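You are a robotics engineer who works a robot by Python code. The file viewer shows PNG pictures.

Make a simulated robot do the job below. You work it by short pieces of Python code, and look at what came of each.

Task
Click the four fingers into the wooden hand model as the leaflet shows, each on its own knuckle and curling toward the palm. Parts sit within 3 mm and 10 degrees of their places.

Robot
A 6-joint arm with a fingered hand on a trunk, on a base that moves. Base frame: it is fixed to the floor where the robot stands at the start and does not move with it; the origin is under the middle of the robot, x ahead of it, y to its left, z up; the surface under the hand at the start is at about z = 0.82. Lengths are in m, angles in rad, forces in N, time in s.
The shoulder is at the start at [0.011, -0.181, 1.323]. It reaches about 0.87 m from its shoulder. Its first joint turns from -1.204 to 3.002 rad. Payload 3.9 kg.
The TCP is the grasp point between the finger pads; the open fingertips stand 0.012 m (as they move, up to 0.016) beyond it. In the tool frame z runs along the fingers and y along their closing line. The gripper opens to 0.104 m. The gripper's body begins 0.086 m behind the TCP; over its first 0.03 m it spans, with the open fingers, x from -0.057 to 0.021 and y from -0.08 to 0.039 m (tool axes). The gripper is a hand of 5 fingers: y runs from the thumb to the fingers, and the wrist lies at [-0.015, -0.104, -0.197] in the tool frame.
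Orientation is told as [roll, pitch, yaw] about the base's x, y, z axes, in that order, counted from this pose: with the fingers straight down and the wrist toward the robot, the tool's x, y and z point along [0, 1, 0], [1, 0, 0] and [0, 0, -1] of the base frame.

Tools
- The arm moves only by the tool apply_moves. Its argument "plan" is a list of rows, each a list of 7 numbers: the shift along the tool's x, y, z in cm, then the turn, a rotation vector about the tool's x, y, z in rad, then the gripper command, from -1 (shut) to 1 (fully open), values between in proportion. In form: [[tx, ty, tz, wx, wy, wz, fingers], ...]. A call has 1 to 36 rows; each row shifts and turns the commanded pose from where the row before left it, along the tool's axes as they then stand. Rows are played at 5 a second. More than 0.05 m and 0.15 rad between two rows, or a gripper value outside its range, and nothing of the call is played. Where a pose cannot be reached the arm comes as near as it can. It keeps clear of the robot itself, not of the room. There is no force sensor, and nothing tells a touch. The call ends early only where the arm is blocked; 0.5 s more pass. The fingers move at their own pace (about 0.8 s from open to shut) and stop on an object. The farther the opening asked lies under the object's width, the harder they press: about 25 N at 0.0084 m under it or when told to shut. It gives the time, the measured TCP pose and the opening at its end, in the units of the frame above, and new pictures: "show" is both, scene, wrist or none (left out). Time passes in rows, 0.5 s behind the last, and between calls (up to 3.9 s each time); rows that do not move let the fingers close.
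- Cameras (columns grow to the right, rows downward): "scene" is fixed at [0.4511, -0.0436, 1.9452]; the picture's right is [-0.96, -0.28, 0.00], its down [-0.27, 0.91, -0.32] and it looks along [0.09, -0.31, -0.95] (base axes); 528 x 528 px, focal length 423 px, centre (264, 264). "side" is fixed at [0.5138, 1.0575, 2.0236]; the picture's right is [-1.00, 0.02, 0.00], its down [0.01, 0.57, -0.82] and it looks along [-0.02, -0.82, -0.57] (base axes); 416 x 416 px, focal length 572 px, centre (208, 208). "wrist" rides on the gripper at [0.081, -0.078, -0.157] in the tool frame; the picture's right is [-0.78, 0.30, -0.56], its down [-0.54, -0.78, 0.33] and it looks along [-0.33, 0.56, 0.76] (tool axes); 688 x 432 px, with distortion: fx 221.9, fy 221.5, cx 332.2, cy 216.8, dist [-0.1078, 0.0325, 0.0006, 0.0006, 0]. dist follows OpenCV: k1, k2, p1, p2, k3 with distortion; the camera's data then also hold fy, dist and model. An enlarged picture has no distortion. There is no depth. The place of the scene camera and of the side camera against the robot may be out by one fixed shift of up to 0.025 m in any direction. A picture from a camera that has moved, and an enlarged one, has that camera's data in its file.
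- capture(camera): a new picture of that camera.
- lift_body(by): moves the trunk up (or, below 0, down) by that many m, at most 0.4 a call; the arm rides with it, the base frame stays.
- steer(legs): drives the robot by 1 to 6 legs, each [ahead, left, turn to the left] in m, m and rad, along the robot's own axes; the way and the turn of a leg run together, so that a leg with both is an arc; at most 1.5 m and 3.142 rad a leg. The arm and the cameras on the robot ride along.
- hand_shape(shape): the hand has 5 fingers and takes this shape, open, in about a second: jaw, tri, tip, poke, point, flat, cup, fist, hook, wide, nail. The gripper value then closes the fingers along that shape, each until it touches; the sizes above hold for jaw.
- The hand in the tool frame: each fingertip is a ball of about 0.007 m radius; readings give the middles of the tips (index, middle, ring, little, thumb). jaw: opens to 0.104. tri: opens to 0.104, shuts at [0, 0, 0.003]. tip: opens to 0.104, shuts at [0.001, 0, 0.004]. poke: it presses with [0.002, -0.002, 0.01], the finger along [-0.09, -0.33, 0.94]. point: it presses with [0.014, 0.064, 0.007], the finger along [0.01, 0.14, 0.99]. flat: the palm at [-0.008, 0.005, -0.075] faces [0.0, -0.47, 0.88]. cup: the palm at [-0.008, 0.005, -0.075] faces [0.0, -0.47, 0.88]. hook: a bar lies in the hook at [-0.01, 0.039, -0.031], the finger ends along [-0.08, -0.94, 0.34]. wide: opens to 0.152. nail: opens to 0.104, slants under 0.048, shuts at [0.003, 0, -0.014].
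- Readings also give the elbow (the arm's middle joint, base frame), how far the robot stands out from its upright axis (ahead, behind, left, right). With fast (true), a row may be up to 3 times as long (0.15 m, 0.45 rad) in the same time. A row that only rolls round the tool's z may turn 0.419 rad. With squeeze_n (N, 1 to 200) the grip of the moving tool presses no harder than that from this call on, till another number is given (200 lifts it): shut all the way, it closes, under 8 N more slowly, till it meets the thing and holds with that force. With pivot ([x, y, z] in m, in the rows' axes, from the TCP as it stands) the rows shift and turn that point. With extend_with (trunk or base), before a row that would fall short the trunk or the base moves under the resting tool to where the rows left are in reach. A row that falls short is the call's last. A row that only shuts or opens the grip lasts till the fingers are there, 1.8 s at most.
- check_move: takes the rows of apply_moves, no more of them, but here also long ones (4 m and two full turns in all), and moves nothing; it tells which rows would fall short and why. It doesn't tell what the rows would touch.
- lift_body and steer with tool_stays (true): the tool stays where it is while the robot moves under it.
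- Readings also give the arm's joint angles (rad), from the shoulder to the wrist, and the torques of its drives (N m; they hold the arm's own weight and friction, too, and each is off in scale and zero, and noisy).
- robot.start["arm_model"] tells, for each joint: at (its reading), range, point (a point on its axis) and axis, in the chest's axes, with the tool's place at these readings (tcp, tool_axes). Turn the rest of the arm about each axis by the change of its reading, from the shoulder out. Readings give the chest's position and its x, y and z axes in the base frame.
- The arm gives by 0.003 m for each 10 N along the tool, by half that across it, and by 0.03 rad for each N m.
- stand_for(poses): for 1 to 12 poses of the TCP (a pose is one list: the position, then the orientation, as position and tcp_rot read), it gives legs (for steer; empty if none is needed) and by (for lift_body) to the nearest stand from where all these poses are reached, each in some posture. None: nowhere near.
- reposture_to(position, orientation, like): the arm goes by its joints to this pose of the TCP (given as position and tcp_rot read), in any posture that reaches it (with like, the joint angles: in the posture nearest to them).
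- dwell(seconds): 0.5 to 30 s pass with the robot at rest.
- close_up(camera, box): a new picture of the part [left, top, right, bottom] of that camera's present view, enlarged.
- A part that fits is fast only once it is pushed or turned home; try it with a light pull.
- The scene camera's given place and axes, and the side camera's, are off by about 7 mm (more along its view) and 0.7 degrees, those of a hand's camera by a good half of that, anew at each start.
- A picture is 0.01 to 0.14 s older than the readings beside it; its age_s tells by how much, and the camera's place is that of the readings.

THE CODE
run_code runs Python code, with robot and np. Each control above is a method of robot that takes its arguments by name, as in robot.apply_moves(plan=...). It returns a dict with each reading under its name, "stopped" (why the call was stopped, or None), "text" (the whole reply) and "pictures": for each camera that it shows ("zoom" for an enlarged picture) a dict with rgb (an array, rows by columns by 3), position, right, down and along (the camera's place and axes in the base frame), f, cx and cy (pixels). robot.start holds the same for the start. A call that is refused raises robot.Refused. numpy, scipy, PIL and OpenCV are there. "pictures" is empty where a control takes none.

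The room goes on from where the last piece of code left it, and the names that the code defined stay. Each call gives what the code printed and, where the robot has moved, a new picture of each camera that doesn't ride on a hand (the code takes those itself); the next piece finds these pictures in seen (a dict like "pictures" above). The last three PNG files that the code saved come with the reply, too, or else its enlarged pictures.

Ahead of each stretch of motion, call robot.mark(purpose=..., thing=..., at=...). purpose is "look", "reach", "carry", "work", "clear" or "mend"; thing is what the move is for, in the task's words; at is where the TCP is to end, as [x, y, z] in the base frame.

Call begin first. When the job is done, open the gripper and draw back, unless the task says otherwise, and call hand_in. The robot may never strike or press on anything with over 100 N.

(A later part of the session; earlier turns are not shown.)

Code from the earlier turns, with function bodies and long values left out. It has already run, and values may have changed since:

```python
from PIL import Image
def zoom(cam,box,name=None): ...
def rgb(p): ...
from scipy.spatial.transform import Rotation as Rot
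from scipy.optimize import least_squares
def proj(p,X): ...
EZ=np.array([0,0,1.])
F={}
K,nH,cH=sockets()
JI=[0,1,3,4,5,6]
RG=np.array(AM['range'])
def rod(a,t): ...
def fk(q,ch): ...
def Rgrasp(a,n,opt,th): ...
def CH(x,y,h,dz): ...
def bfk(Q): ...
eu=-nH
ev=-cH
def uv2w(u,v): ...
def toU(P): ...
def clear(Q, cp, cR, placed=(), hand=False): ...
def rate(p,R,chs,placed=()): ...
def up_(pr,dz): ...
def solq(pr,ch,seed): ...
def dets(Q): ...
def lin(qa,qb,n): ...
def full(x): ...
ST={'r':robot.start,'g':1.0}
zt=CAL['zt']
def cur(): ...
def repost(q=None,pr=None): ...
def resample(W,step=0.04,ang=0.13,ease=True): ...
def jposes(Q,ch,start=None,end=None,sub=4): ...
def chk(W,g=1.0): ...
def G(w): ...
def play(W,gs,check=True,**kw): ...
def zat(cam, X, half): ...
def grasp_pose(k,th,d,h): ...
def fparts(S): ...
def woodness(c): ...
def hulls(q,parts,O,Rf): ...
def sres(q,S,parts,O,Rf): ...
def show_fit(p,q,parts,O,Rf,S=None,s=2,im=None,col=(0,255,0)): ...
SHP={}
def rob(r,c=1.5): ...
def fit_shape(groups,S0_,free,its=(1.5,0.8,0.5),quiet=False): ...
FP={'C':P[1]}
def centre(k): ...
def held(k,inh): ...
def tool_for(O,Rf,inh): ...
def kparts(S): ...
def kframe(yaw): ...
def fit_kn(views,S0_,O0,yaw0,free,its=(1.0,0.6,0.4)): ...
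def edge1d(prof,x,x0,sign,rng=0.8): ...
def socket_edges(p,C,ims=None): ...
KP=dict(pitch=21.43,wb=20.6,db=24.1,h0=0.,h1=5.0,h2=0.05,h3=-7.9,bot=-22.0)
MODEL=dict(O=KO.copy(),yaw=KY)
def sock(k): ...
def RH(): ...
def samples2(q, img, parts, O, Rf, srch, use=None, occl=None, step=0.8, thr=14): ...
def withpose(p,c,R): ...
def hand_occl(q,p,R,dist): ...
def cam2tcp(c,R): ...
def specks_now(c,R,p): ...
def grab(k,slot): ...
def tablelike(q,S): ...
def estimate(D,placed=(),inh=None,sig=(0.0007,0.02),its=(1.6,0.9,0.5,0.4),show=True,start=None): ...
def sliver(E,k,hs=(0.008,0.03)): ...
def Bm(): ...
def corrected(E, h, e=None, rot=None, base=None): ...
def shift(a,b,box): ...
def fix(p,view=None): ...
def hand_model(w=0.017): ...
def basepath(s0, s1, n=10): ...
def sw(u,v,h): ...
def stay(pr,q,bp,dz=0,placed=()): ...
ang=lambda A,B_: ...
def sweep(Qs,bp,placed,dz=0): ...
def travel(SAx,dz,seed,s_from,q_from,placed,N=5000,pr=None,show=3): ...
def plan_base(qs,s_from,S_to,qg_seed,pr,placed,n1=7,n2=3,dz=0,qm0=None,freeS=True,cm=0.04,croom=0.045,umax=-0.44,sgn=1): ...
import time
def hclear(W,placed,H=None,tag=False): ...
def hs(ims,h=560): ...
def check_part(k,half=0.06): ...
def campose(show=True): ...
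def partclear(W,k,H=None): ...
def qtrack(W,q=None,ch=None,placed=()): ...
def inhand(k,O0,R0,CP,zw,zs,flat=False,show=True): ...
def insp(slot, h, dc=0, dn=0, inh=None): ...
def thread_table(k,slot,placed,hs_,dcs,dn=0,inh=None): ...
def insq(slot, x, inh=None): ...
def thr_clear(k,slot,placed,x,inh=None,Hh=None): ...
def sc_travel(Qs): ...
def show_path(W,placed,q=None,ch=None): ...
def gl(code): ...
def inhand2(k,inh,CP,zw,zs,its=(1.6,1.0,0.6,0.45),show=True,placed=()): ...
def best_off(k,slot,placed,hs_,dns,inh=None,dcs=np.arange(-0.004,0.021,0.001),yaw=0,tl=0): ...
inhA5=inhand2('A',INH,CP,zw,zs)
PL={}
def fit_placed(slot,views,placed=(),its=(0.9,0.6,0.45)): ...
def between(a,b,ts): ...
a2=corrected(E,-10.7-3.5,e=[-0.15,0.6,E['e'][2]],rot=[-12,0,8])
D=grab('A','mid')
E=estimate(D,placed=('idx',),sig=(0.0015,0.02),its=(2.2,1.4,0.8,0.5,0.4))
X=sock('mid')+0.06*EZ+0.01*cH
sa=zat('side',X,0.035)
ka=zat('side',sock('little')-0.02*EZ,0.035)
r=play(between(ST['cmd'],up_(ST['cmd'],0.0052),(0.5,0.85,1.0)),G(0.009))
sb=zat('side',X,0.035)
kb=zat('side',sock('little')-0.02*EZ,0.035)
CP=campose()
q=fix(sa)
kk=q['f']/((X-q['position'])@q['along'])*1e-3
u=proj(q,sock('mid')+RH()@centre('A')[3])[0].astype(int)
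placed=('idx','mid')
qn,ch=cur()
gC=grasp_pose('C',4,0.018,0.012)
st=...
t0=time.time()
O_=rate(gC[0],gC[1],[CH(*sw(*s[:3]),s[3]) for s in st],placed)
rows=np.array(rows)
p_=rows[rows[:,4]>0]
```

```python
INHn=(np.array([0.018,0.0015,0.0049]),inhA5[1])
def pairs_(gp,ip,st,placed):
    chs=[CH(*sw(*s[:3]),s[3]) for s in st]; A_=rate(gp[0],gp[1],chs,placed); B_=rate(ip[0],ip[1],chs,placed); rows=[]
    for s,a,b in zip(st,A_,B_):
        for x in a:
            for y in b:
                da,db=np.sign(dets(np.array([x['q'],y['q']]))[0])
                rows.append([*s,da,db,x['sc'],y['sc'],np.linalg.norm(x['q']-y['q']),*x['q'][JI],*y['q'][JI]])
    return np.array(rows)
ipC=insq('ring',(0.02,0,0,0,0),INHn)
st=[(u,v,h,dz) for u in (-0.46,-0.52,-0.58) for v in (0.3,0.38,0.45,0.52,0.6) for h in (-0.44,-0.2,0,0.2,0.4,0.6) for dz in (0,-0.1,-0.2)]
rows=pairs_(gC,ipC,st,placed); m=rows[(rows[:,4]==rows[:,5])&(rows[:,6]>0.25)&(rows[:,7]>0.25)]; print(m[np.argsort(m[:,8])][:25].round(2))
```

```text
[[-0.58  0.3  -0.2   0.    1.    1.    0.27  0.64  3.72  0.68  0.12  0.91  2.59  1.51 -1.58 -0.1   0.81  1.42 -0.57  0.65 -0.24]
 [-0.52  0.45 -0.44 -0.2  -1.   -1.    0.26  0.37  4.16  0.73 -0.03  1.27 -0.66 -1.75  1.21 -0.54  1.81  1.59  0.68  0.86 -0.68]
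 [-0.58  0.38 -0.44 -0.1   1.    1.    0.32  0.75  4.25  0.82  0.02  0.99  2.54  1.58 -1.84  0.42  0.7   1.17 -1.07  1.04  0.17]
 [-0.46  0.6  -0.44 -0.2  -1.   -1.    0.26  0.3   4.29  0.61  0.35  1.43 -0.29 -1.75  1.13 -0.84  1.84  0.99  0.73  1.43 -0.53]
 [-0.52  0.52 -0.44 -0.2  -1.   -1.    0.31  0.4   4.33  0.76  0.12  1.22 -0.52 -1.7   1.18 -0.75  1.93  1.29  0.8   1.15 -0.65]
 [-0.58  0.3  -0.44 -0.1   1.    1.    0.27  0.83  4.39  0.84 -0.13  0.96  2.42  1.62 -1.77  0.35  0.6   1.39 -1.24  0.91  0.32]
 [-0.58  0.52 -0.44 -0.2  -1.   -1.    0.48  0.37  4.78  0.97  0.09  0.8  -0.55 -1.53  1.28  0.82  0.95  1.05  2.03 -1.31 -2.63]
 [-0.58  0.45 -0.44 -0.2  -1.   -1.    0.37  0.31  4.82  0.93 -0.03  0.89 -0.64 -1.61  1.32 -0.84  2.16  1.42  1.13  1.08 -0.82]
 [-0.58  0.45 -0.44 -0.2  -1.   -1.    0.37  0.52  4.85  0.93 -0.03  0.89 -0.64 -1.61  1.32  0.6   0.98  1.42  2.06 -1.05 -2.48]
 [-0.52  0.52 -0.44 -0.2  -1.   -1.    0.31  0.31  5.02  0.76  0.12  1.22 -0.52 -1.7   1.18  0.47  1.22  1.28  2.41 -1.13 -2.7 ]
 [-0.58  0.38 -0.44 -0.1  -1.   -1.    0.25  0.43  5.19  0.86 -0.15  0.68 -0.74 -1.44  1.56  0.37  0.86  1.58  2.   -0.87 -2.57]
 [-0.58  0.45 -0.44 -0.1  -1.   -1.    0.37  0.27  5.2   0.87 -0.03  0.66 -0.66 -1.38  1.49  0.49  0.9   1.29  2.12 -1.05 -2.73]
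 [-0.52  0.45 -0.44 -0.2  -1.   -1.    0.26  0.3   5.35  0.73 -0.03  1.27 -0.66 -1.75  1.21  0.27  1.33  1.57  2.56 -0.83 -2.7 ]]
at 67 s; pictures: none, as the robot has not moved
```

```python
qn,ch=cur()
wd=(ST['cmd'][0]+nH*0.06+EZ*0.004,ST['cmd'][1]); qw_,s=solq(wd,ch,qn); print(qw_[JI],s)
qC,s=solq(gC,ch,[0.75,-0.02,0.56,-0.7,-1.18,1.65]); print(qC[JI],s)
for dzz in (0.03,0.06,0.1):
    qq,s=solq(up_(gC,dzz),ch,qC); print(dzz,qq[JI].round(2),s,dets(qq[None]))
qC1,_=solq(up_(gC,0.04),ch,qC)
def jtable(Q,ch,placed):
    n=len(Q); a,b,c=clear(Q,np.tile(ch[0],(n,1)),np.tile(ch[1],(n,1,1)),placed,True); t,R,_,_=bfk(Q); d,sv=dets(Q); zz=(ch[1]@R)[:,:,2]
    print(np.column_stack([Q[:,JI],toU(ch[0]+t@ch[1].T),zz@eu,zz@ev,zz[:,2],a,b,c,sv*np.sign(d)]).round(3))
jtable(lin(qw_,qC1,13),ch,placed)
```

```text
[-0.0211  0.8362  1.1467 -0.5878  1.0677 -0.3164] 0.5736936155770589
[ 0.7662 -0.0229  0.5259 -0.6984 -1.1832  1.6475] 0.37849614436260404
0.03 [ 0.73 -0.03  0.69 -0.67 -1.29  1.56] 0.37543493507114434 (array([-0.0009]), array([0.0689]))
0.06 [ 0.72 -0.03  0.81 -0.66 -1.37  1.49] 0.3731422157437555 (array([-0.001]), array([0.0815]))
0.1 [ 0.73 -0.03  0.93 -0.65 -1.48  1.41] 0.3708163388423362 (array([-0.0011]), array([0.0937]))
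[[-0.021  0.836  1.147 -0.588  1.068 -0.316 -0.074 -0.004  1.02   0.998  0.039 -0.05   0.14   0.113  0.031  0.072]
 [ 0.041  0.764  1.112 -0.594  0.869 -0.162 -0.042 -0.03   1.002  0.975 -0.164 -0.149  0.132  0.098 -0.011  0.078]
 [ 0.104  0.692  1.078 -0.601  0.67  -0.008 -0.017 -0.053  0.983  0.906 -0.329 -0.265  0.123  0.086 -0.013  0.085]
 [ 0.166  0.62   1.044 -0.607  0.471  0.147  0.002 -0.071  0.962  0.806 -0.443 -0.393  0.113  0.081 -0.006  0.078]
 [ 0.229  0.549  1.009 -0.614  0.273  0.301  0.017 -0.081  0.94   0.689 -0.502 -0.523  0.104  0.08  -0.005  0.049]
 [ 0.291  0.477  0.975 -0.621  0.074  0.456  0.028 -0.082  0.919  0.568 -0.509 -0.647  0.088  0.077 -0.014  0.02 ]
 [ 0.354  0.405  0.94  -0.627 -0.125  0.61   0.036 -0.075  0.899  0.454 -0.47  -0.757  0.073  0.063 -0.024 -0.008]
 [ 0.416  0.333  0.906 -0.634 -0.324  0.764  0.042 -0.06   0.881  0.353 -0.4   -0.846  0.057  0.047 -0.023 -0.034]
 [ 0.479  0.261  0.872 -0.64  -0.522  0.919  0.046 -0.037  0.868  0.269 -0.31  -0.912  0.043  0.036 -0.028 -0.056]
 [ 0.541  0.189  0.837 -0.647 -0.721  1.073  0.048 -0.007  0.859  0.202 -0.214 -0.956  0.033  0.03  -0.026 -0.071]
 [ 0.604  0.117  0.803 -0.653 -0.92   1.228  0.048  0.028  0.857  0.149 -0.123 -0.981  0.028  0.03  -0.025 -0.077]
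 [ 0.666  0.045  0.769 -0.66  -1.119  1.382  0.045  0.067  0.861  0.106 -0.047 -0.993  0.03   0.035 -0.002 -0.077]
 [ 0.728 -0.027  0.734 -0.666 -1.317  1.536  0.039  0.109  0.872  0.069  0.01  -0.998  0.037  0.044  0.035 -0.074]]
at 67 s; pictures: none, as the robot has not moved
```

```python
def flip_plan(qs,qe,ch,placed,init,n1=3,n2=2,cm=0.04,cf=0.06,sg=1,svmin=0.042,first=None,last=None,nfev=40):
    # nodes: qs, n1 nodes, [qa -flip- qb], n2 nodes, qe
    def mk(x):
        X=np.zeros((n1+n2+2,7)); X[:,JI]=x.reshape(-1,6); return np.vstack([qs,X,qe])
    def dense(N):
        A=np.vstack([lin(N[i],N[i+1],3)[:-1] for i in range(n1+1)]); B=lin(N[n1+1],N[n1+2],7); C=np.vstack([lin(N[i],N[i+1],3)[1:] for i in range(n1+2,len(N)-1)]); return A,B,C
    def res(x):
        A,B,C=dense(mk(x)); Q=np.vstack([A,B,C]); n=len(Q); t,R,_,_=bfk(Q); a,b,c=clear(Q,np.tile(ch[0],(n,1)),np.tile(ch[1],(n,1,1)),placed,True); d,sv=dets(Q); s=sv*np.sign(d)*sg
        need=np.r_[np.full(len(A),cm),np.full(7,cf),np.full(len(C),cm)]; nr=np.r_[np.full(len(A),0.04),np.full(7,0.07),np.full(len(C),0.03)]
        if first: need[:len(first)]=first
        if last: need[-len(last):]=last
        mg=np.minimum(Q-RG[:,0],RG[:,1]-Q)[:,JI]; la=len(A)
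        return np.concatenate([np.diff(t,axis=0).ravel(),0.12*Rot.from_matrix(R[1:]@R[:-1].transpose(0,2,1)).as_rotvec().ravel(),0.06*np.diff(Q[:,JI],axis=0).ravel(),
            4*np.maximum(0,0.04-a),5*np.maximum(0,nr-b),6*np.maximum(0,need-c),0.6*np.maximum(0,0.25-mg).ravel(),5*np.maximum(0,svmin-s[:la+1]),5*np.maximum(0,svmin+s[la+6:])])
    s=least_squares(res,init[:,JI].ravel(),max_nfev=nfev); N=mk(s.x); return N,np.vstack(dense(N)),s.cost
def flip_init(qs,qe,ch,via,j6=0.45,n1=3,n2=2,sg=1,seed=None):
    # posture with a straight wrist whose TCP is at via
    qmid=(qs+qe)/2 if seed is None else seed.copy()
    def f(x): q=qmid.copy(); q[[0,1,3]]=x; q[5]=0; return fk(q,ch)[0]-via
    x=least_squares(f,qmid[[0,1,3]]).x; qmid[[0,1,3]]=x; qmid[5]=0; dq=(qe-qs)*j6/abs(qe[5]-qs[5]); dq[[0,1,3]]*=0.5
    qa,qb_=qmid-dq,qmid+dq; return np.vstack([lin(qs,qa,n1+2)[1:],lin(qb_,qe,n2+2)[:-1]])
qC1,_=solq(up_(gC,0.035),ch,qC); outs=[]
for via in ((-0.08,0.12,0.98),(-0.12,0.05,0.95),(-0.03,0.13,1.05)):
    t0=time.time(); N,Q,c=flip_plan(qw_,qC1,ch,placed,flip_init(qw_,qC1,ch,uv2w(*via[:2])+EZ*via[2]),first=[0.025,0.03],last=[0.03,0.03]); outs.append((c,N,Q)); print(via,c,time.time()-t0)
c,N,Q=min(outs,key=lambda o:o[0]); jtable(Q,ch,placed)
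```

```text
(-0.08, 0.12, 0.98) 0.015857262321440566 9.191992998123169
(-0.12, 0.05, 0.95) 0.03543411603268524 10.55524730682373
(-0.03, 0.13, 1.05) 0.017234544050094135 10.648374319076538
[[-0.021  0.836  1.147 -0.588  1.068 -0.316 -0.074 -0.004  1.02   0.998  0.039 -0.05   0.14   0.113  0.031  0.072]
 [-0.095  0.808  1.259 -0.515  0.939 -0.307 -0.075  0.013  1.015  0.998 -0.02  -0.059  0.137  0.107  0.034  0.077]
 [-0.169  0.78   1.371 -0.443  0.81  -0.297 -0.08   0.028  1.008  0.993 -0.08  -0.086  0.133  0.105  0.039  0.08 ]
 [-0.204  0.725  1.45  -0.395  0.699 -0.295 -0.08   0.042  1.002  0.984 -0.141 -0.107  0.127  0.101  0.04   0.084]
 [-0.239  0.671  1.528 -0.347  0.589 -0.294 -0.082  0.055  0.995  0.97  -0.198 -0.143  0.119  0.101  0.047  0.085]
 [-0.257  0.601  1.598 -0.313  0.481 -0.287 -0.082  0.068  0.989  0.95  -0.252 -0.185  0.108  0.1    0.056  0.083]
 [-0.275  0.53   1.667 -0.279  0.373 -0.281 -0.084  0.082  0.983  0.925 -0.296 -0.238  0.097  0.103  0.067  0.074]
 [-0.28   0.453  1.728 -0.241  0.267 -0.261 -0.085  0.094  0.978  0.895 -0.326 -0.305  0.079  0.106  0.078  0.06 ]
 [-0.285  0.376  1.789 -0.203  0.16  -0.241 -0.086  0.108  0.973  0.862 -0.338 -0.379  0.061  0.113  0.092  0.042]
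 [-0.26   0.362  1.831 -0.157  0.007 -0.137 -0.08   0.104  0.971  0.806 -0.326 -0.493  0.057  0.127  0.077  0.009]
 [-0.235  0.347  1.873 -0.112 -0.145 -0.033 -0.076  0.103  0.968  0.746 -0.289 -0.6    0.054  0.128  0.066 -0.025]
 [-0.211  0.333  1.915 -0.066 -0.298  0.071 -0.074  0.107  0.965  0.683 -0.23  -0.693  0.05   0.126  0.06  -0.058]
 [-0.186  0.319  1.957 -0.021 -0.451  0.175 -0.074  0.113  0.963  0.618 -0.152 -0.771  0.046  0.125  0.059 -0.089]
 [-0.161  0.304  1.999  0.025 -0.603  0.279 -0.076  0.123  0.962  0.552 -0.059 -0.832  0.043  0.126  0.065 -0.114]
 [-0.136  0.29   2.041  0.07  -0.756  0.383 -0.081  0.135  0.962  0.486  0.042 -0.873  0.039  0.128  0.073 -0.115]
 [ 0.032  0.29   1.952  0.206 -1.033  0.47  -0.059  0.139  0.948  0.317  0.188 -0.93   0.04   0.12   0.062 -0.116]
 [ 0.201  0.291  1.863  0.342 -1.311  0.556 -0.046  0.152  0.952  0.139  0.343 -0.929  0.041  0.112  0.06  -0.119]
 [ 0.406  0.234  1.573  0.267 -1.436  0.652 -0.013  0.138  0.93   0.014  0.394 -0.919  0.033  0.092  0.038 -0.138]
 [ 0.612  0.177  1.282  0.191 -1.562  0.748  0.01   0.141  0.926 -0.116  0.455 -0.883  0.041  0.085  0.04  -0.113]
 [ 0.671  0.075  0.997 -0.239 -1.432  1.148  0.022  0.113  0.882 -0.017  0.286 -0.958  0.035  0.047  0.03  -0.095]
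 [ 0.731 -0.026  0.713 -0.669 -1.302  1.548  0.039  0.109  0.867  0.069  0.01  -0.998  0.037  0.039  0.031 -0.071]]
at 67 s; pictures: none, as the robot has not moved
```

```python
def plen(Q):
    t,R,_,_=bfk(Q); return np.linalg.norm(np.diff(t,axis=0),axis=1).sum().round(3),np.linalg.norm(Rot.from_matrix(R[1:]@R[:-1].transpose(0,2,1)).as_rotvec(),axis=1).sum().round(2),np.linalg.norm(np.diff(Q,axis=0),axis=1).sum().round(2)
print(plen(Q))
def flip_plan(qs,qe,ch,placed,init,n1=3,n2=2,cm=0.04,cf=0.06,sg=1,svmin=0.042,first=None,last=None,nfev=40,nf=11,cs=0.03):
    def mk(x):
        X=np.zeros((n1+n2+2,7)); X[:,JI]=x.reshape(-1,6); return np.vstack([qs,X,qe])
    def dense(N):
        A=np.vstack([lin(N[i],N[i+1],3)[:-1] for i in range(n1+1)]); B=lin(N[n1+1],N[n1+2],nf); C=np.vstack([lin(N[i],N[i+1],3)[1:] for i in range(n1+2,len(N)-1)]); return A,B,C
    def res(x):
        A,B,C=dense(mk(x)); Q=np.vstack([A,B,C]); n=len(Q); t,R,_,_=bfk(Q); a,b,c=clear(Q,np.tile(ch[0],(n,1)),np.tile(ch[1],(n,1,1)),placed,True); d,sv=dets(Q); s=sv*np.sign(d)*sg
        need=np.r_[np.full(len(A),cm),np.full(nf,cf),np.full(len(C),cm)]; nr=np.r_[np.full(len(A),0.03),np.full(nf,0.065),np.full(len(C),0.03)]
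        if first: need[:len(first)]=first
        if last: need[-len(last):]=last
        mg=np.minimum(Q-RG[:,0],RG[:,1]-Q)[:,JI]; la=len(A)
        return np.concatenate([np.diff(t,axis=0).ravel(),0.15*Rot.from_matrix(R[1:]@R[:-1].transpose(0,2,1)).as_rotvec().ravel(),0.06*np.diff(Q[:,JI],axis=0).ravel(),
            4*np.maximum(0,cs-a),5*np.maximum(0,nr-b),6*np.maximum(0,need-c),0.6*np.maximum(0,0.25-mg).ravel(),5*np.maximum(0,svmin-s[:la+1]),5*np.maximum(0,svmin+s[la+nf-1:])])
    s=least_squares(res,init[:,JI].ravel(),max_nfev=nfev); N=mk(s.x); return N,np.vstack(dense(N)),s.cost
outs=[]
for dzz,qa_ in ((0.085,N[4]),(0.11,N[3]),(0.085,full([0.1,0.3,1.3,-0.4,0.45,0.1]))):
    qb2,_=solq((gC[0]+EZ*dzz-eu*0.02+ev*0.025,gC[1]),ch,qC1)
    init=np.vstack([lin(qw_,qa_,4)[1:],qb2]); N2,Q2_,c=flip_plan(qw_,qC1,ch,placed,init,n1=2,n2=0,first=[0.025,0.03],last=[0.03,0.03],cf=0.055,nfev=60); outs.append((c,N2,Q2_)); print(c,plen(Q2_))
c,N2,Q2_=min(outs,key=lambda o:o[0]); jtable(Q2_,ch,placed)
```

```text
(np.float64(0.356), np.float64(3.97), np.float64(5.41))
0.022927591959184392 (np.float64(0.362), np.float64(4.2), np.float64(5.62))
0.08324269655215698 (np.float64(0.855), np.float64(5.46), np.float64(7.6))
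0.01849171142651652 (np.float64(0.512), np.float64(3.27), np.float64(3.75))
[[-0.021  0.836  1.147 -0.588  1.068 -0.316 -0.074 -0.004  1.02   0.998  0.039 -0.05   0.14   0.113  0.031  0.072]
 [-0.047  0.779  1.223 -0.561  1.023 -0.27  -0.072  0.028  1.018  0.998  0.046 -0.047  0.133  0.102  0.028  0.079]
 [-0.073  0.722  1.299 -0.535  0.979 -0.223 -0.072  0.059  1.019  0.998  0.052 -0.045  0.126  0.095  0.04   0.085]
 [ 0.015  0.617  1.273 -0.61   0.921 -0.138 -0.041  0.079  1.018  0.998  0.01  -0.057  0.11   0.082  0.04   0.094]
 [ 0.104  0.513  1.247 -0.685  0.863 -0.053 -0.007  0.104  1.022  0.997 -0.019 -0.072  0.094  0.081  0.054  0.1  ]
 [ 0.194  0.423  1.18  -0.743  0.803  0.006  0.027  0.118  1.019  0.992 -0.065 -0.107  0.073  0.081  0.063  0.098]
 [ 0.284  0.333  1.114 -0.8    0.742  0.064  0.062  0.14   1.019  0.985 -0.093 -0.146  0.053  0.066  0.063  0.093]
 [ 0.336  0.294  1.078 -0.793  0.548  0.17   0.089  0.119  1.009  0.939 -0.212 -0.272  0.045  0.064  0.055  0.079]
 [ 0.387  0.256  1.043 -0.786  0.355  0.276  0.109  0.1    0.997  0.866 -0.302 -0.399  0.037  0.064  0.053  0.057]
 [ 0.439  0.217  1.008 -0.779  0.162  0.383  0.124  0.085  0.984  0.774 -0.358 -0.523  0.03   0.064  0.053  0.031]
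 [ 0.491  0.178  0.972 -0.772 -0.031  0.489  0.132  0.076  0.971  0.669 -0.383 -0.637  0.025  0.074  0.056  0.005]
 [ 0.542  0.139  0.937 -0.765 -0.224  0.595  0.136  0.071  0.959  0.557 -0.378 -0.739  0.023  0.08   0.061 -0.02 ]
 [ 0.594  0.1    0.902 -0.758 -0.417  0.701  0.134  0.072  0.948  0.445 -0.349 -0.825  0.024  0.072  0.064 -0.043]
 [ 0.646  0.062  0.866 -0.751 -0.61   0.807  0.129  0.077  0.939  0.335 -0.302 -0.893  0.028  0.066  0.064 -0.062]
 [ 0.697  0.023  0.831 -0.745 -0.803  0.913  0.119  0.088  0.933  0.23  -0.244 -0.942  0.034  0.063  0.06  -0.074]
 [ 0.749 -0.016  0.796 -0.738 -0.997  1.019  0.106  0.103  0.932  0.132 -0.18  -0.975  0.042  0.063  0.056 -0.078]
 [ 0.801 -0.055  0.76  -0.731 -1.19   1.125  0.09   0.122  0.935  0.042 -0.116 -0.992  0.048  0.063  0.062 -0.076]
 [ 0.766 -0.041  0.737 -0.7   -1.246  1.337  0.065  0.116  0.899  0.05  -0.039 -0.998  0.045  0.07   0.05  -0.074]
 [ 0.731 -0.026  0.713 -0.669 -1.302  1.548  0.039  0.109  0.867  0.069  0.01  -0.998  0.037  0.039  0.031 -0.071]]
at 67 s; pictures: none, as the robot has not moved
```

```python
init=np.vstack([N[1:5],full([-0.136,0.29,2.041,0.07,-0.756,0.383]),lin(full([-0.136,0.29,2.041,0.07,-0.756,0.383]),qC1,4)[1:-1]])
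outs=[]
for ini in (init,np.vstack([lin(qw_,full([-0.05,0.35,1.5,-0.45,0.35,-0.05]),5)[1:],lin(full([0.2,0.15,1.5,-0.4,-0.6,0.6]),qC1,4)[:-1]])):
    N3,Q3,c=flip_plan(qw_,qC1,ch,placed,ini,n1=3,n2=2,first=[0.025,0.03],last=[0.03,0.03],cf=0.06,nfev=80,nf=7,cs=0.025); print(c,plen(Q3)); outs.append((c,N3,Q3))
c,N3,Q3=min(outs,key=lambda o:o[0]); jtable(Q3,ch,placed)
```

```text
0.015094977846516495 (np.float64(0.319), np.float64(3.8), np.float64(5.07))
0.013753351673416287 (np.float64(0.33), np.float64(3.74), np.float64(4.92))
[[-0.021  0.836  1.147 -0.588  1.068 -0.316 -0.074 -0.004  1.02   0.998  0.039 -0.05   0.14   0.113  0.031  0.072]
 [-0.093  0.79   1.255 -0.481  0.952 -0.303 -0.075  0.015  1.016  0.999 -0.021 -0.048  0.135  0.102  0.034  0.077]
 [-0.164  0.744  1.363 -0.374  0.836 -0.289 -0.081  0.031  1.009  0.994 -0.08  -0.075  0.129  0.098  0.04   0.08 ]
 [-0.186  0.667  1.437 -0.303  0.734 -0.285 -0.078  0.047  1.004  0.985 -0.142 -0.094  0.118  0.091  0.04   0.086]
 [-0.208  0.589  1.51  -0.231  0.633 -0.28  -0.077  0.062  0.998  0.972 -0.194 -0.134  0.105  0.088  0.047  0.089]
 [-0.196  0.495  1.56  -0.171  0.527 -0.287 -0.069  0.074  0.993  0.952 -0.249 -0.176  0.089  0.082  0.052  0.089]
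 [-0.184  0.401  1.61  -0.111  0.422 -0.294 -0.062  0.089  0.987  0.93  -0.283 -0.234  0.066  0.081  0.061  0.083]
 [-0.164  0.318  1.653 -0.018  0.319 -0.331 -0.053  0.1    0.981  0.906 -0.304 -0.294  0.046  0.082  0.07   0.065]
 [-0.145  0.235  1.695  0.075  0.217 -0.369 -0.045  0.117  0.975  0.884 -0.294 -0.363  0.026  0.088  0.079  0.042]
 [-0.085  0.233  1.701  0.102  0.027 -0.27  -0.025  0.115  0.965  0.828 -0.25  -0.502  0.025  0.108  0.068 -0.001]
 [-0.025  0.232  1.708  0.13  -0.164 -0.171 -0.01   0.115  0.957  0.756 -0.191 -0.626  0.025  0.111  0.062 -0.04 ]
 [ 0.035  0.23   1.714  0.158 -0.354 -0.072  0.     0.118  0.952  0.672 -0.119 -0.731  0.025  0.105  0.06  -0.073]
 [ 0.095  0.228  1.72   0.185 -0.544  0.027  0.007  0.124  0.949  0.578 -0.039 -0.815  0.025  0.101  0.06  -0.098]
 [ 0.155  0.227  1.726  0.213 -0.734  0.125  0.01   0.131  0.949  0.476  0.047 -0.878  0.025  0.099  0.059 -0.115]
 [ 0.215  0.225  1.733  0.241 -0.924  0.224  0.009  0.14   0.952  0.37   0.134 -0.919  0.025  0.094  0.06  -0.125]
 [ 0.368  0.192  1.554  0.175 -1.087  0.366  0.029  0.131  0.937  0.223  0.189 -0.956  0.021  0.097  0.046 -0.136]
 [ 0.522  0.16   1.376  0.11  -1.25   0.508  0.043  0.13   0.933  0.086  0.254 -0.964  0.024  0.086  0.04  -0.134]
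 [ 0.592  0.096  1.209 -0.105 -1.278  0.741  0.047  0.125  0.913  0.045  0.232 -0.972  0.023  0.081  0.039 -0.119]
 [ 0.662  0.032  1.042 -0.319 -1.306  0.974  0.05   0.126  0.902  0.021  0.178 -0.984  0.027  0.071  0.048 -0.103]
 [ 0.696  0.003  0.877 -0.494 -1.304  1.261  0.044  0.116  0.881  0.038  0.113 -0.993  0.032  0.051  0.042 -0.087]
 [ 0.731 -0.026  0.713 -0.669 -1.302  1.548  0.039  0.109  0.867  0.069  0.01  -0.998  0.037  0.039  0.031 -0.071]]
at 67 s; pictures: none, as the robot has not moved
```

```python
N4,Q4,c=flip_plan(qw_,qC1,ch,placed,N3[1:-1],n1=3,n2=2,first=[0.025,0.03],last=[0.03,0.03],cf=0.06,nfev=60,nf=7,cs=0.036); print(c,plen(Q4)); jtable(Q4,ch,placed)
off=CP['t']-ST['cmd'][0]; off[2]=0
Wd=[ST['cmd'],(ST['cmd'][0]+nH*0.03+EZ*0.001,ST['cmd'][1])]+jposes(N4[:5],ch,start=(wd[0],wd[1]))
W=resample(Wd,step=0.03,ang=0.12)
T=show_path([(p+off,R) for p,R in [ST['cmd']]+W],placed); print(chk(W,G(0.036)))
```

```text
0.014901868972693876 (np.float64(0.364), np.float64(3.74), np.float64(5.05))
[[-0.021  0.836  1.147 -0.588  1.068 -0.316 -0.074 -0.004  1.02   0.998  0.039 -0.05   0.14   0.113  0.031  0.072]
 [-0.092  0.799  1.256 -0.472  0.961 -0.31  -0.076  0.014  1.021  0.999 -0.014 -0.037  0.136  0.105  0.034  0.076]
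 [-0.162  0.762  1.365 -0.357  0.854 -0.305 -0.081  0.029  1.019  0.996 -0.068 -0.052  0.131  0.102  0.04   0.078]
 [-0.175  0.69   1.438 -0.286  0.755 -0.302 -0.075  0.043  1.019  0.99  -0.129 -0.059  0.122  0.095  0.04   0.083]
 [-0.187  0.617  1.51  -0.215  0.656 -0.299 -0.071  0.057  1.018  0.98  -0.182 -0.086  0.11   0.092  0.041  0.086]
 [-0.168  0.528  1.564 -0.153  0.548 -0.31  -0.06   0.067  1.018  0.963 -0.243 -0.116  0.095  0.088  0.042  0.086]
 [-0.149  0.439  1.617 -0.091  0.44  -0.322 -0.05   0.08   1.017  0.945 -0.284 -0.164  0.075  0.089  0.051  0.081]
 [-0.121  0.359  1.664  0.003  0.334 -0.368 -0.039  0.09   1.017  0.925 -0.314 -0.214  0.056  0.095  0.059  0.064]
 [-0.094  0.279  1.71   0.097  0.228 -0.414 -0.028  0.105  1.016  0.909 -0.315 -0.274  0.036  0.105  0.076  0.041]
 [-0.024  0.276  1.719  0.121  0.016 -0.315 -0.005  0.101  1.009  0.859 -0.281 -0.428  0.036  0.096  0.062 -0.004]
 [ 0.045  0.274  1.728  0.145 -0.196 -0.216  0.012  0.101  1.004  0.79  -0.232 -0.568  0.036  0.086  0.06  -0.047]
 [ 0.114  0.272  1.737  0.17  -0.408 -0.117  0.024  0.102  1.001  0.704 -0.17  -0.69   0.035  0.076  0.06  -0.082]
 [ 0.184  0.27   1.746  0.194 -0.62  -0.018  0.03   0.107  1.001  0.606 -0.096 -0.79   0.036  0.075  0.06  -0.107]
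 [ 0.253  0.267  1.754  0.218 -0.832  0.081  0.031  0.113  1.004  0.497 -0.017 -0.868  0.036  0.069  0.059 -0.122]
 [ 0.322  0.265  1.763  0.242 -1.044  0.18   0.028  0.121  1.01   0.382  0.065 -0.922  0.037  0.068  0.061 -0.127]
 [ 0.456  0.22   1.586  0.17  -1.192  0.331  0.043  0.115  0.989  0.23   0.136 -0.964  0.032  0.063  0.049 -0.139]
 [ 0.59   0.175  1.408  0.097 -1.34   0.483  0.051  0.118  0.978  0.089  0.217 -0.972  0.037  0.063  0.044 -0.134]
 [ 0.644  0.107  1.24  -0.105 -1.355  0.711  0.054  0.117  0.95   0.043  0.214 -0.976  0.034  0.069  0.039 -0.12 ]
 [ 0.698  0.038  1.071 -0.306 -1.37   0.94   0.055  0.123  0.929  0.014  0.177 -0.984  0.036  0.073  0.047 -0.105]
 [ 0.714  0.006  0.892 -0.488 -1.336  1.244  0.047  0.114  0.895  0.035  0.113 -0.993  0.036  0.065  0.04  -0.088]
 [ 0.731 -0.026  0.713 -0.669 -1.302  1.548  0.039  0.109  0.867  0.069  0.01  -0.998  0.037  0.039  0.031 -0.071]]
u v z | q | self room(arm) model(arm) sv | model(hand) room(hand)
[[-0.015 -0.001  1.016  0.272  0.707  0.883 -0.827  1.176 -0.265  0.125  0.116  0.061  0.07   0.006  0.1  ]
 [-0.029 -0.001  1.017  0.202  0.734  0.953 -0.777  1.15  -0.267  0.128  0.12   0.07   0.072  0.007  0.1  ]
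 [-0.057 -0.001  1.018  0.061  0.794  1.083 -0.664  1.094 -0.289  0.135  0.133  0.092  0.074  0.016  0.106]
 [-0.077  0.004  1.02  -0.062  0.832  1.2   -0.54   1.023 -0.317  0.139  0.142  0.107  0.073  0.03   0.112]
 [-0.081  0.017  1.02  -0.125  0.807  1.291 -0.442  0.937 -0.313  0.137  0.138  0.108  0.075  0.032  0.107]
 [-0.082  0.029  1.019 -0.165  0.77   1.366 -0.365  0.859 -0.309  0.132  0.135  0.108  0.078  0.034  0.103]
 [-0.081  0.041  1.019 -0.187  0.721  1.429 -0.303  0.784 -0.306  0.126  0.13   0.109  0.081  0.037  0.099]
 [-0.077  0.051  1.018 -0.195  0.664  1.483 -0.25   0.71  -0.303  0.118  0.126  0.11   0.084  0.038  0.095]
 [-0.071  0.061  1.018 -0.191  0.601  1.53  -0.205  0.633 -0.303  0.107  0.122  0.111  0.086  0.039  0.092]
 [-0.064  0.07   1.018 -0.18   0.533  1.572 -0.161  0.554 -0.307  0.096  0.118  0.113  0.087  0.042  0.089]
 [-0.055  0.079  1.017 -0.162  0.464  1.61  -0.115  0.472 -0.317  0.081  0.116  0.116  0.084  0.048  0.089]
 [-0.046  0.088  1.017 -0.141  0.395  1.646 -0.06   0.387 -0.337  0.065  0.117  0.121  0.075  0.056  0.092]
 [-0.037  0.098  1.017 -0.118  0.327  1.683  0.01   0.301 -0.37   0.048  0.122  0.127  0.06   0.067  0.098]
 [-0.031  0.104  1.016 -0.104  0.288  1.706  0.064  0.249 -0.398  0.039  0.127  0.132  0.048  0.074  0.103]
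 [-0.029  0.107  1.016 -0.098  0.273  1.717  0.092  0.226 -0.416  0.035  0.13   0.132  0.042  0.078  0.105]]
every row is in reach
fingertips at the last pose, as now bent (base frame): [[0.555, -0.141, 1.023], [0.548, -0.154, 1.033], [0.537, -0.166, 1.041], [0.522, -0.168, 1.053], [0.537, -0.153, 1.006]]
at 67 s; pictures: scene, side
```

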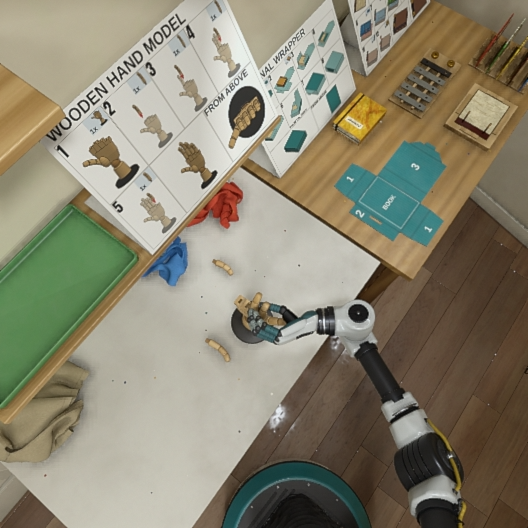

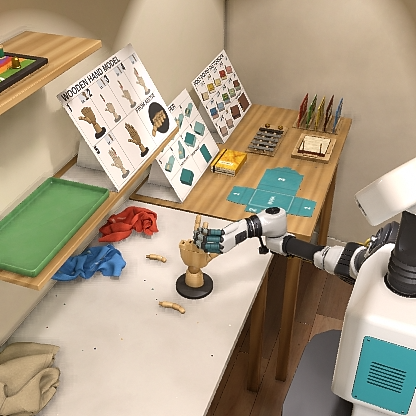

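```python
robot.mark(purpose='clear',thing='middle finger',at=[float(x) for x in W[-1][0]])
r=play([ST['cmd']]+W,G(0.036))
qn,ch=cur(); jtable(lin(qn,N4[5],9),ch,placed)
post_side=zat('side',sock('mid')+0.03*EZ,0.07); post_scene=zat('scene',sock('mid')+0.03*EZ,0.06); ims=[]
for q in (fix(post_side),fix(post_scene)):
    im=show_fit(q,q,fparts(SHP['A']),sock('mid'),RH(),None); im=show_fit(q,q,fparts(SHP['D'])[1:],sock('idx'),RH(),None,im=im); im=show_fit(q,q,kparts(KP),MODEL['O'],kframe(MODEL['yaw']),None,im=im,col=(0,255,255)); ims.append(im)
Image.fromarray(hs(ims,820)).save('b.png')
zs,ims=check_part('C'); Image.fromarray(hs(ims,820)).save('a.png')
```

```text
t 71.7 stopped None pos [ 0.5426 -0.1492  1.0172] uv [-0.0279  0.1069  1.0172] w 0.0387 q [-0.094  0.274  1.714  0.079  0.225 -0.407]
  err mm [0.71 2.06 0.9 ] mrad [-4.9  2.9  0.9]
[[-0.094  0.274  1.714  0.079  0.225 -0.407 -0.028  0.109  1.019  0.909 -0.316 -0.271  0.035  0.107  0.08   0.042]
 [-0.042  0.273  1.72   0.099  0.066 -0.334 -0.011  0.106  1.013  0.873 -0.294 -0.388  0.035  0.1    0.069  0.008]
 [ 0.01   0.272  1.726  0.12  -0.092 -0.26   0.004  0.104  1.009  0.827 -0.263 -0.498  0.035  0.089  0.063 -0.026]
 [ 0.062  0.271  1.732  0.14  -0.251 -0.187  0.015  0.103  1.005  0.77  -0.222 -0.598  0.035  0.082  0.063 -0.056]
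 [ 0.114  0.269  1.739  0.161 -0.409 -0.114  0.023  0.105  1.003  0.704 -0.174 -0.688  0.035  0.078  0.062 -0.082]
 [ 0.166  0.268  1.745  0.181 -0.568 -0.04   0.029  0.108  1.002  0.632 -0.12  -0.766  0.035  0.075  0.063 -0.102]
 [ 0.218  0.267  1.751  0.202 -0.726  0.033  0.031  0.112  1.003  0.553 -0.061 -0.831  0.036  0.072  0.062 -0.116]
 [ 0.27   0.266  1.757  0.222 -0.885  0.106  0.031  0.117  1.006  0.469  0.001 -0.883  0.036  0.068  0.062 -0.124]
 [ 0.322  0.265  1.763  0.242 -1.044  0.18   0.027  0.123  1.011  0.382  0.064 -0.922  0.037  0.067  0.064 -0.127]]
at 72 s; pictures: scene, side, b.png, a.png
```

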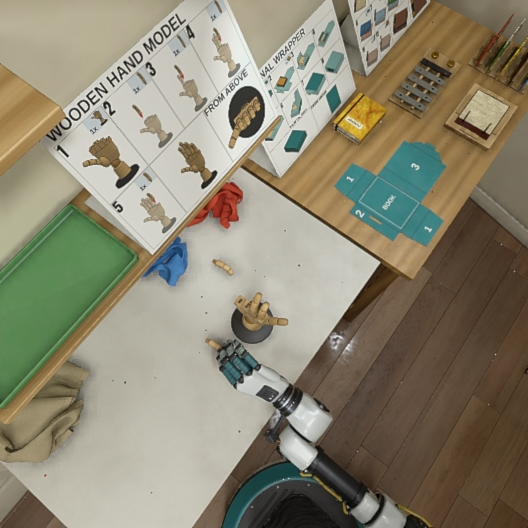

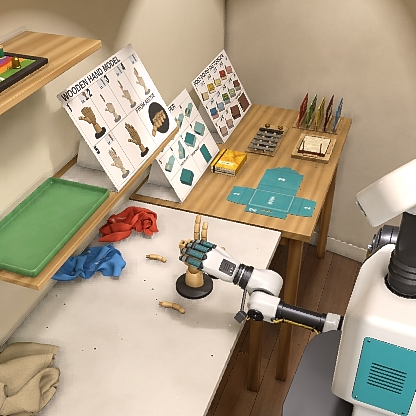

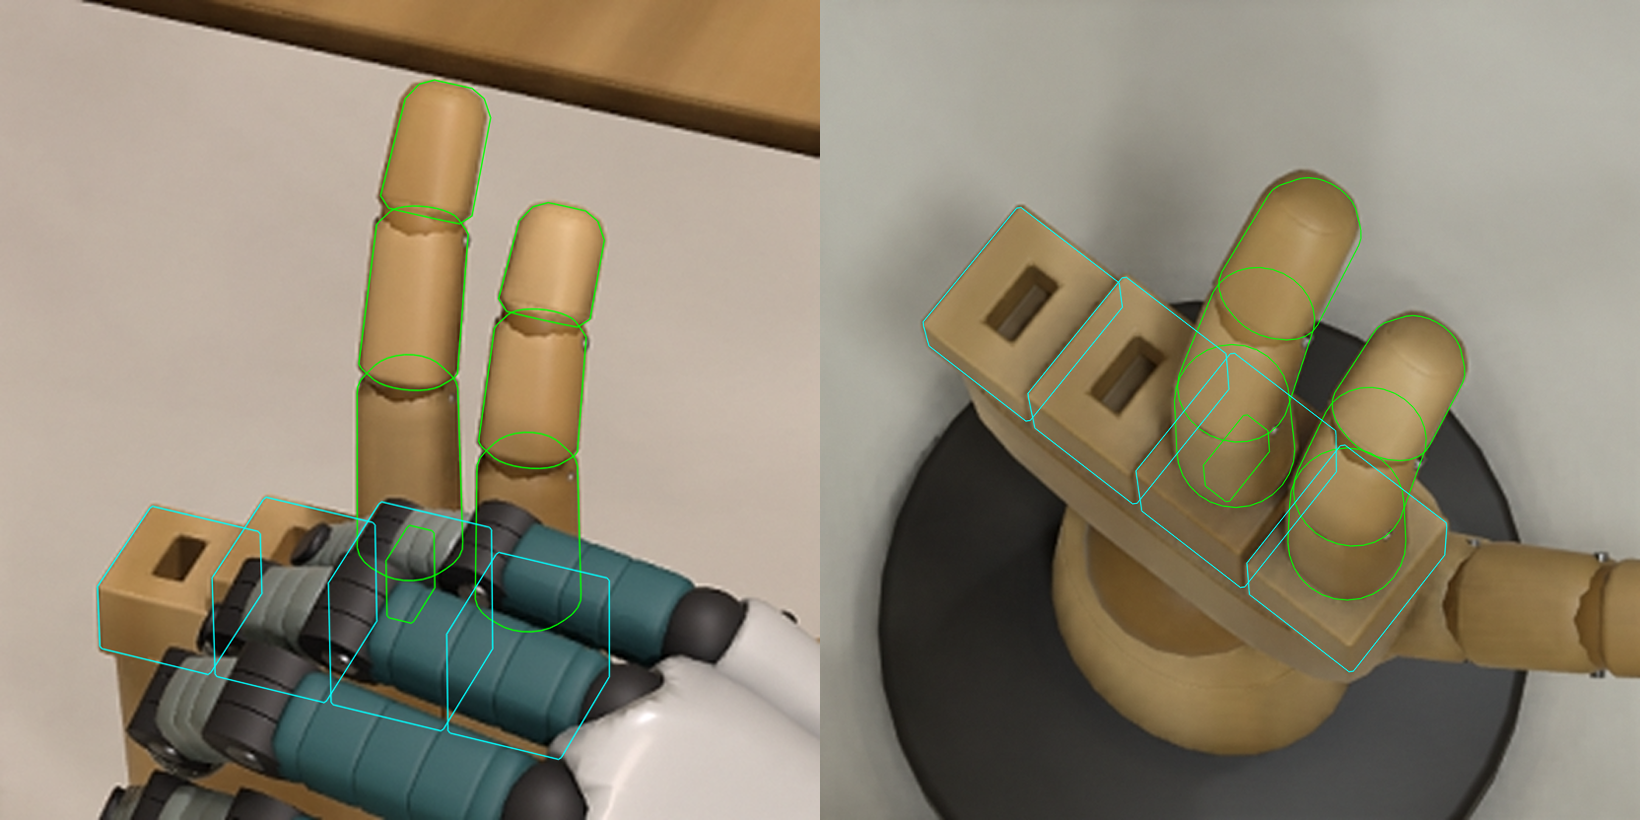

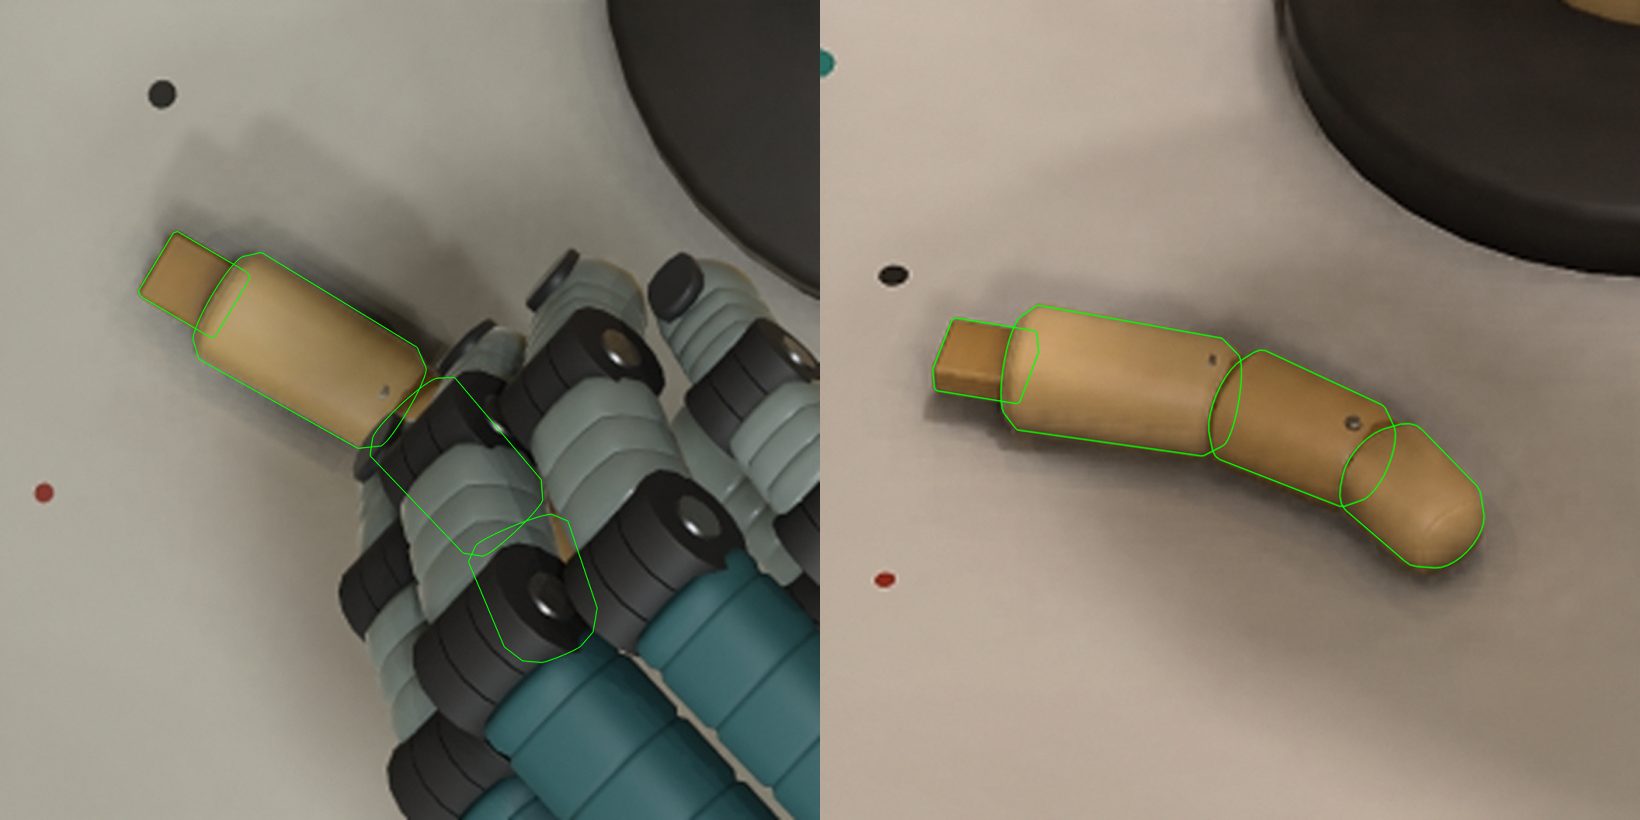

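```python
PL['mid']=fit_placed('mid',[post_side,post_scene],('idx',))
robot.mark(purpose='reach',thing='ring finger',at=[float(x) for x in gC[0]])
r=repost(N4[5])
qn,ch=cur()
Qd=np.vstack([qn,N4[6:]]); Wd=jposes(Qd,ch,start=ST['cmd'],end=up_(gC,0.035))+[up_(gC,0.0055)]
W=resample(Wd,step=0.032,ang=0.13); T=show_path(W,placed); print(partclear(W,'C').round(3).T); print(chk(W,G(0.033)))
```

```text
mid [228, 95] off (n,c,z) mm [ 0.02 -0.08 -0.38] rot [-8.6 -5.  31.8] [ 0.03 -0.06]
t 75.1 stopped None pos [ 0.6002 -0.1554  1.0103] uv [0.0278 0.1228 1.0103] w 0.0387 q [ 0.323  0.253  1.772  0.225 -1.051  0.18 ]
  err mm [ 0.45 -0.05 -0.96] mrad [-0.6 -0.  -2.4]
u v z | q | self room(arm) model(arm) sv | model(hand) room(hand)
[[ 0.031  0.121  1.008  0.355  0.264  1.73   0.248 -1.091  0.208  0.038  0.167  0.093 -0.13   0.06   0.066]
 [ 0.039  0.119  1.     0.427  0.254  1.646  0.247 -1.176  0.262  0.038  0.153  0.085 -0.135  0.054  0.064]
 [ 0.044  0.117  0.993  0.491  0.235  1.561  0.221 -1.247  0.329  0.038  0.14   0.079 -0.141  0.051  0.06 ]
 [ 0.049  0.117  0.985  0.547  0.21   1.477  0.17  -1.302  0.406  0.038  0.129  0.077 -0.139  0.047  0.062]
 [ 0.052  0.118  0.976  0.592  0.18   1.395  0.099 -1.34   0.494  0.038  0.117  0.078 -0.132  0.043  0.064]
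 [ 0.054  0.119  0.965  0.629  0.146  1.313  0.012 -1.364  0.591  0.038  0.107  0.081 -0.125  0.041  0.066]
 [ 0.055  0.12   0.954  0.658  0.111  1.232 -0.087 -1.375  0.698  0.037  0.097  0.087 -0.119  0.042  0.068]
 [ 0.055  0.122  0.941  0.679  0.076  1.151 -0.193 -1.375  0.815  0.036  0.087  0.093 -0.112  0.043  0.068]
 [ 0.054  0.123  0.928  0.696  0.043  1.068 -0.303 -1.367  0.943  0.036  0.078  0.1   -0.105  0.047  0.072]
 [ 0.053  0.123  0.914  0.707  0.015  0.982 -0.412 -1.353  1.084  0.035  0.07   0.108 -0.097  0.049  0.08 ]
 [ 0.05   0.121  0.899  0.716 -0.007  0.892 -0.514 -1.334  1.236  0.035  0.077  0.115 -0.089  0.048  0.066]
 [ 0.045  0.116  0.882  0.722 -0.02   0.8   -0.603 -1.315  1.399  0.036  0.069  0.116 -0.08   0.041  0.05 ]
 [ 0.039  0.109  0.863  0.73  -0.022  0.699 -0.666 -1.288  1.555  0.038  0.071  0.114 -0.07   0.025  0.032]
 [ 0.039  0.109  0.845  0.745 -0.02   0.608 -0.68  -1.229  1.603  0.041  0.08   0.112 -0.06   0.014  0.014]
 [ 0.039  0.109  0.837  0.755 -0.02   0.564 -0.687 -1.202  1.626  0.044  0.08   0.105 -0.055  0.012  0.006]]
[[0.156 0.15  0.145 0.136 0.126 0.114 0.102 0.09  0.077 0.064 0.05  0.036 0.023 0.01  0.007]
 [0.172 0.166 0.161 0.152 0.141 0.13  0.118 0.106 0.093 0.08  0.066 0.05  0.032 0.014 0.006]]
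every row is in reach
fingertips at the last pose, as now bent (base frame): [[0.605, -0.198, 0.834], [0.589, -0.194, 0.833], [0.572, -0.191, 0.835], [0.556, -0.188, 0.846], [0.612, -0.147, 0.835]]
at 75 s; pictures: scene, side
```

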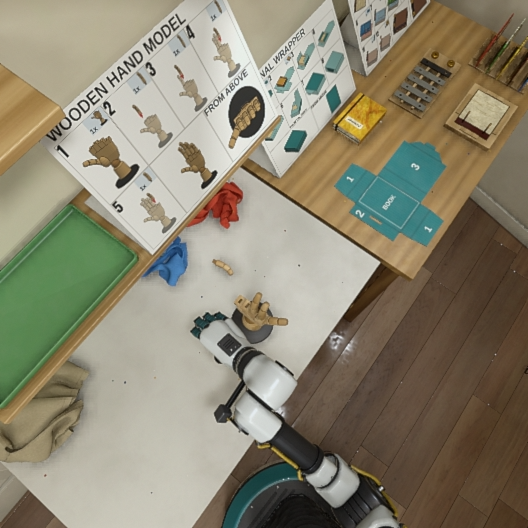

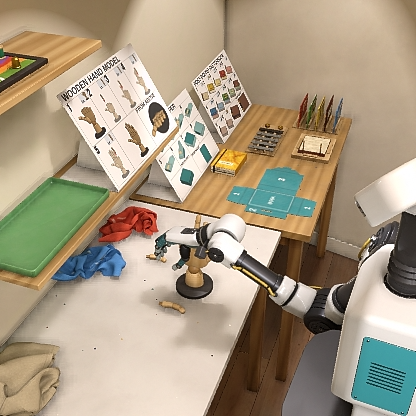

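```python
def inh_of(tl,roll,d=0.018,y=0.0017,z=0.0037):
    Rr=rod(np.array([0,1.,0]),-tl)@rod(np.array([1.,0,0]),roll)@(-np.eye(3)); a=Rr[:,0]
    return np.array([0,y,z])-a*d,Rr
print(inh_of(0.06,0.07)[0],inh_of(0.06,0.07)[1].round(3))
Hh=hand_model(0.0165)
def scan(k,slot,placed,tls,rolls,d=0.018):
    for tl in tls:
        o=[]
        for ro in rolls:
            inh=inh_of(tl,ro,d); c=[thr_clear(k,slot,placed,(h,0,0,0,0),inh,Hh)[0] for h in (0.006,0.002,-0.005,-0.0125)]; o.append('%4.1f/%4.1f/%4.1f(%3d)'%(c[0][0]*1e3,c[1][0]*1e3,min(c[2][0],c[3][0])*1e3,min(c)[1]))
        print('tilt %.2f'%tl,*o)
scan('C','ring',('idx','mid'),(0,0.05,0.1,0.15),(-0.15,-0.07,0,0.07,0.15))
scan('B','little',('idx','mid','ring'),(0,0.05,0.1,0.15,0.2),(-0.15,-0.07,0,0.07,0.15))
```

```text
[0.018  0.0017 0.0048] [[-0.998  0.004  0.06 ]
 [ 0.    -0.998  0.07 ]
 [-0.06  -0.07  -0.996]]
tilt 0.00  1.8/ 1.8/ 1.8(106)  3.4/ 3.4/ 2.1(203)  4.9/ 4.8/ 1.0(203)  4.9/ 3.7/-0.4(202)  3.6/ 2.2/-1.9(202)
tilt 0.05  1.8/ 1.8/ 1.8(106)  3.4/ 3.4/ 3.0(131)  4.9/ 4.9/ 1.8(202)  5.9/ 4.6/ 0.5(202)  4.6/ 3.1/-0.9(202)
tilt 0.10  1.8/ 1.8/ 1.8(106)  3.4/ 3.4/ 3.0(131)  4.9/ 4.9/ 2.1(131)  6.2/ 5.6/ 1.2(131)  4.8/ 4.3/ 0.1(201)
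tilt 0.15  1.8/ 1.8/ 1.8(106)  3.5/ 3.5/ 3.0(131)  4.9/ 4.9/ 2.1(131)  6.0/ 6.0/ 1.3(131)  4.7/ 4.7/ 0.5(131)
tilt 0.00  1.0/ 1.0/-2.0( 88)  3.5/ 3.5/ 0.5(  1)  4.8/ 4.8/-1.3(  0)  2.9/ 2.9/-2.1(  0)  1.0/ 1.0/-2.7(189)
tilt 0.05  1.0/ 1.0/ 1.0( 89)  3.5/ 3.5/ 1.6(  1)  4.6/ 4.5/-0.2(  0)  2.8/ 2.7/-0.9(  0)  0.8/ 0.7/-1.9(189)
tilt 0.10  0.2/ 0.9/ 0.9( 89)  3.5/ 3.5/ 1.7(131)  4.9/ 4.2/ 0.7(131)  3.0/ 2.3/-0.4(131)  1.1/ 0.4/-1.5(131)
tilt 0.15 -0.9/ 0.1/ 0.7( 89)  3.3/ 3.5/ 1.7(131)  4.9/ 4.4/ 0.6(131)  3.1/ 2.5/-0.4(131)  0.7/ 0.2/-1.6( 28)
tilt 0.20 -2.1/-1.1/ 0.4( 89)  2.1/ 3.1/ 1.6(131)  4.7/ 4.2/ 0.6(131)  2.3/ 1.8/-0.6( 44) -0.1/-0.6/-2.8( 43)
at 75 s; pictures: none, as the robot has not moved
```

```python
def grasp2(k,th,d,h,roll=0,y=0.0015):
    R=Rgrasp(F[k]['a'],EZ,2,np.radians(th)); R=R@rod(np.array([1.,0,0]),-roll); C=F[k]['O']+d*F[k]['a']; s=(zt+h-C[2])/-R[2,2]
    return C-R[:,2]*s-R[:,1]*y,R
gC=grasp2('C',5,0.018,0.012,-0.01); print((gC[1].T@FP['C'][1]).round(3),((FP['C'][0]-gC[0])@gC[1]*1e3).round(1))
Wd=jposes(Qd,ch,start=ST['cmd'],end=up_(gC,0.035))+[up_(gC,0.0055)]
W=resample(Wd,step=0.032,ang=0.13); HM=hand_model(0.036); print([round(d*1e3) for d,i in hclear(W,placed)],partclear(W,'C')[-3:])
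r=play(W,G(0.034))
CP=campose(); zs,ims=check_part('C'); zw=zoom('wrist',[225,150,425,300]); qw=withpose(zw,CP['c'],CP['R'])
Image.fromarray(hs(ims,820)).save('a.png'); Image.fromarray(show_fit(qw,qw,fparts(SHP['C']),*FP['C'],None)).save('b.png'); print(r['fingertips'])
```

```text
[[-0.997 -0.003  0.083]
 [-0.001 -0.999 -0.044]
 [-0.083  0.044 -0.996]] [17.9  1.5  4.8]
[60, 54, 51, 47, 43, 41, 42, 43, 47, 49, 49, 41, 24, 15, 11] [[0.0219 0.0314]
 [0.01   0.0133]
 [0.0075 0.0058]]
t 78.7 stopped None pos [ 0.6041 -0.1705  0.8352] uv [0.0371 0.1102 0.8352] w 0.0333 q [ 0.721 -0.024  0.63  -0.679 -1.211  1.616]
  err mm [-1.36 -0.11 -2.13] mrad [ 0.4 -2.9  0.1]
specks 12 rms 0.41 dcam [ 0.27 -0.73 -0.5 ] [-0.9 -0.9  0.6] tcp-cmd mm [-1.09  0.38 -1.41] mrad [-1.4 -1.  -0.7] raw tcp-cmd [-1.54  1.31 -0.89]
[[0.0047, 0.0237, 0.0035], [-0.0114, 0.0243, 0.004], [-0.0282, 0.0251, -0.0006], [-0.0423, 0.0266, -0.0113], [0.0, -0.0253, 0.003]]
at 79 s; pictures: scene, side, a.png, b.png
```

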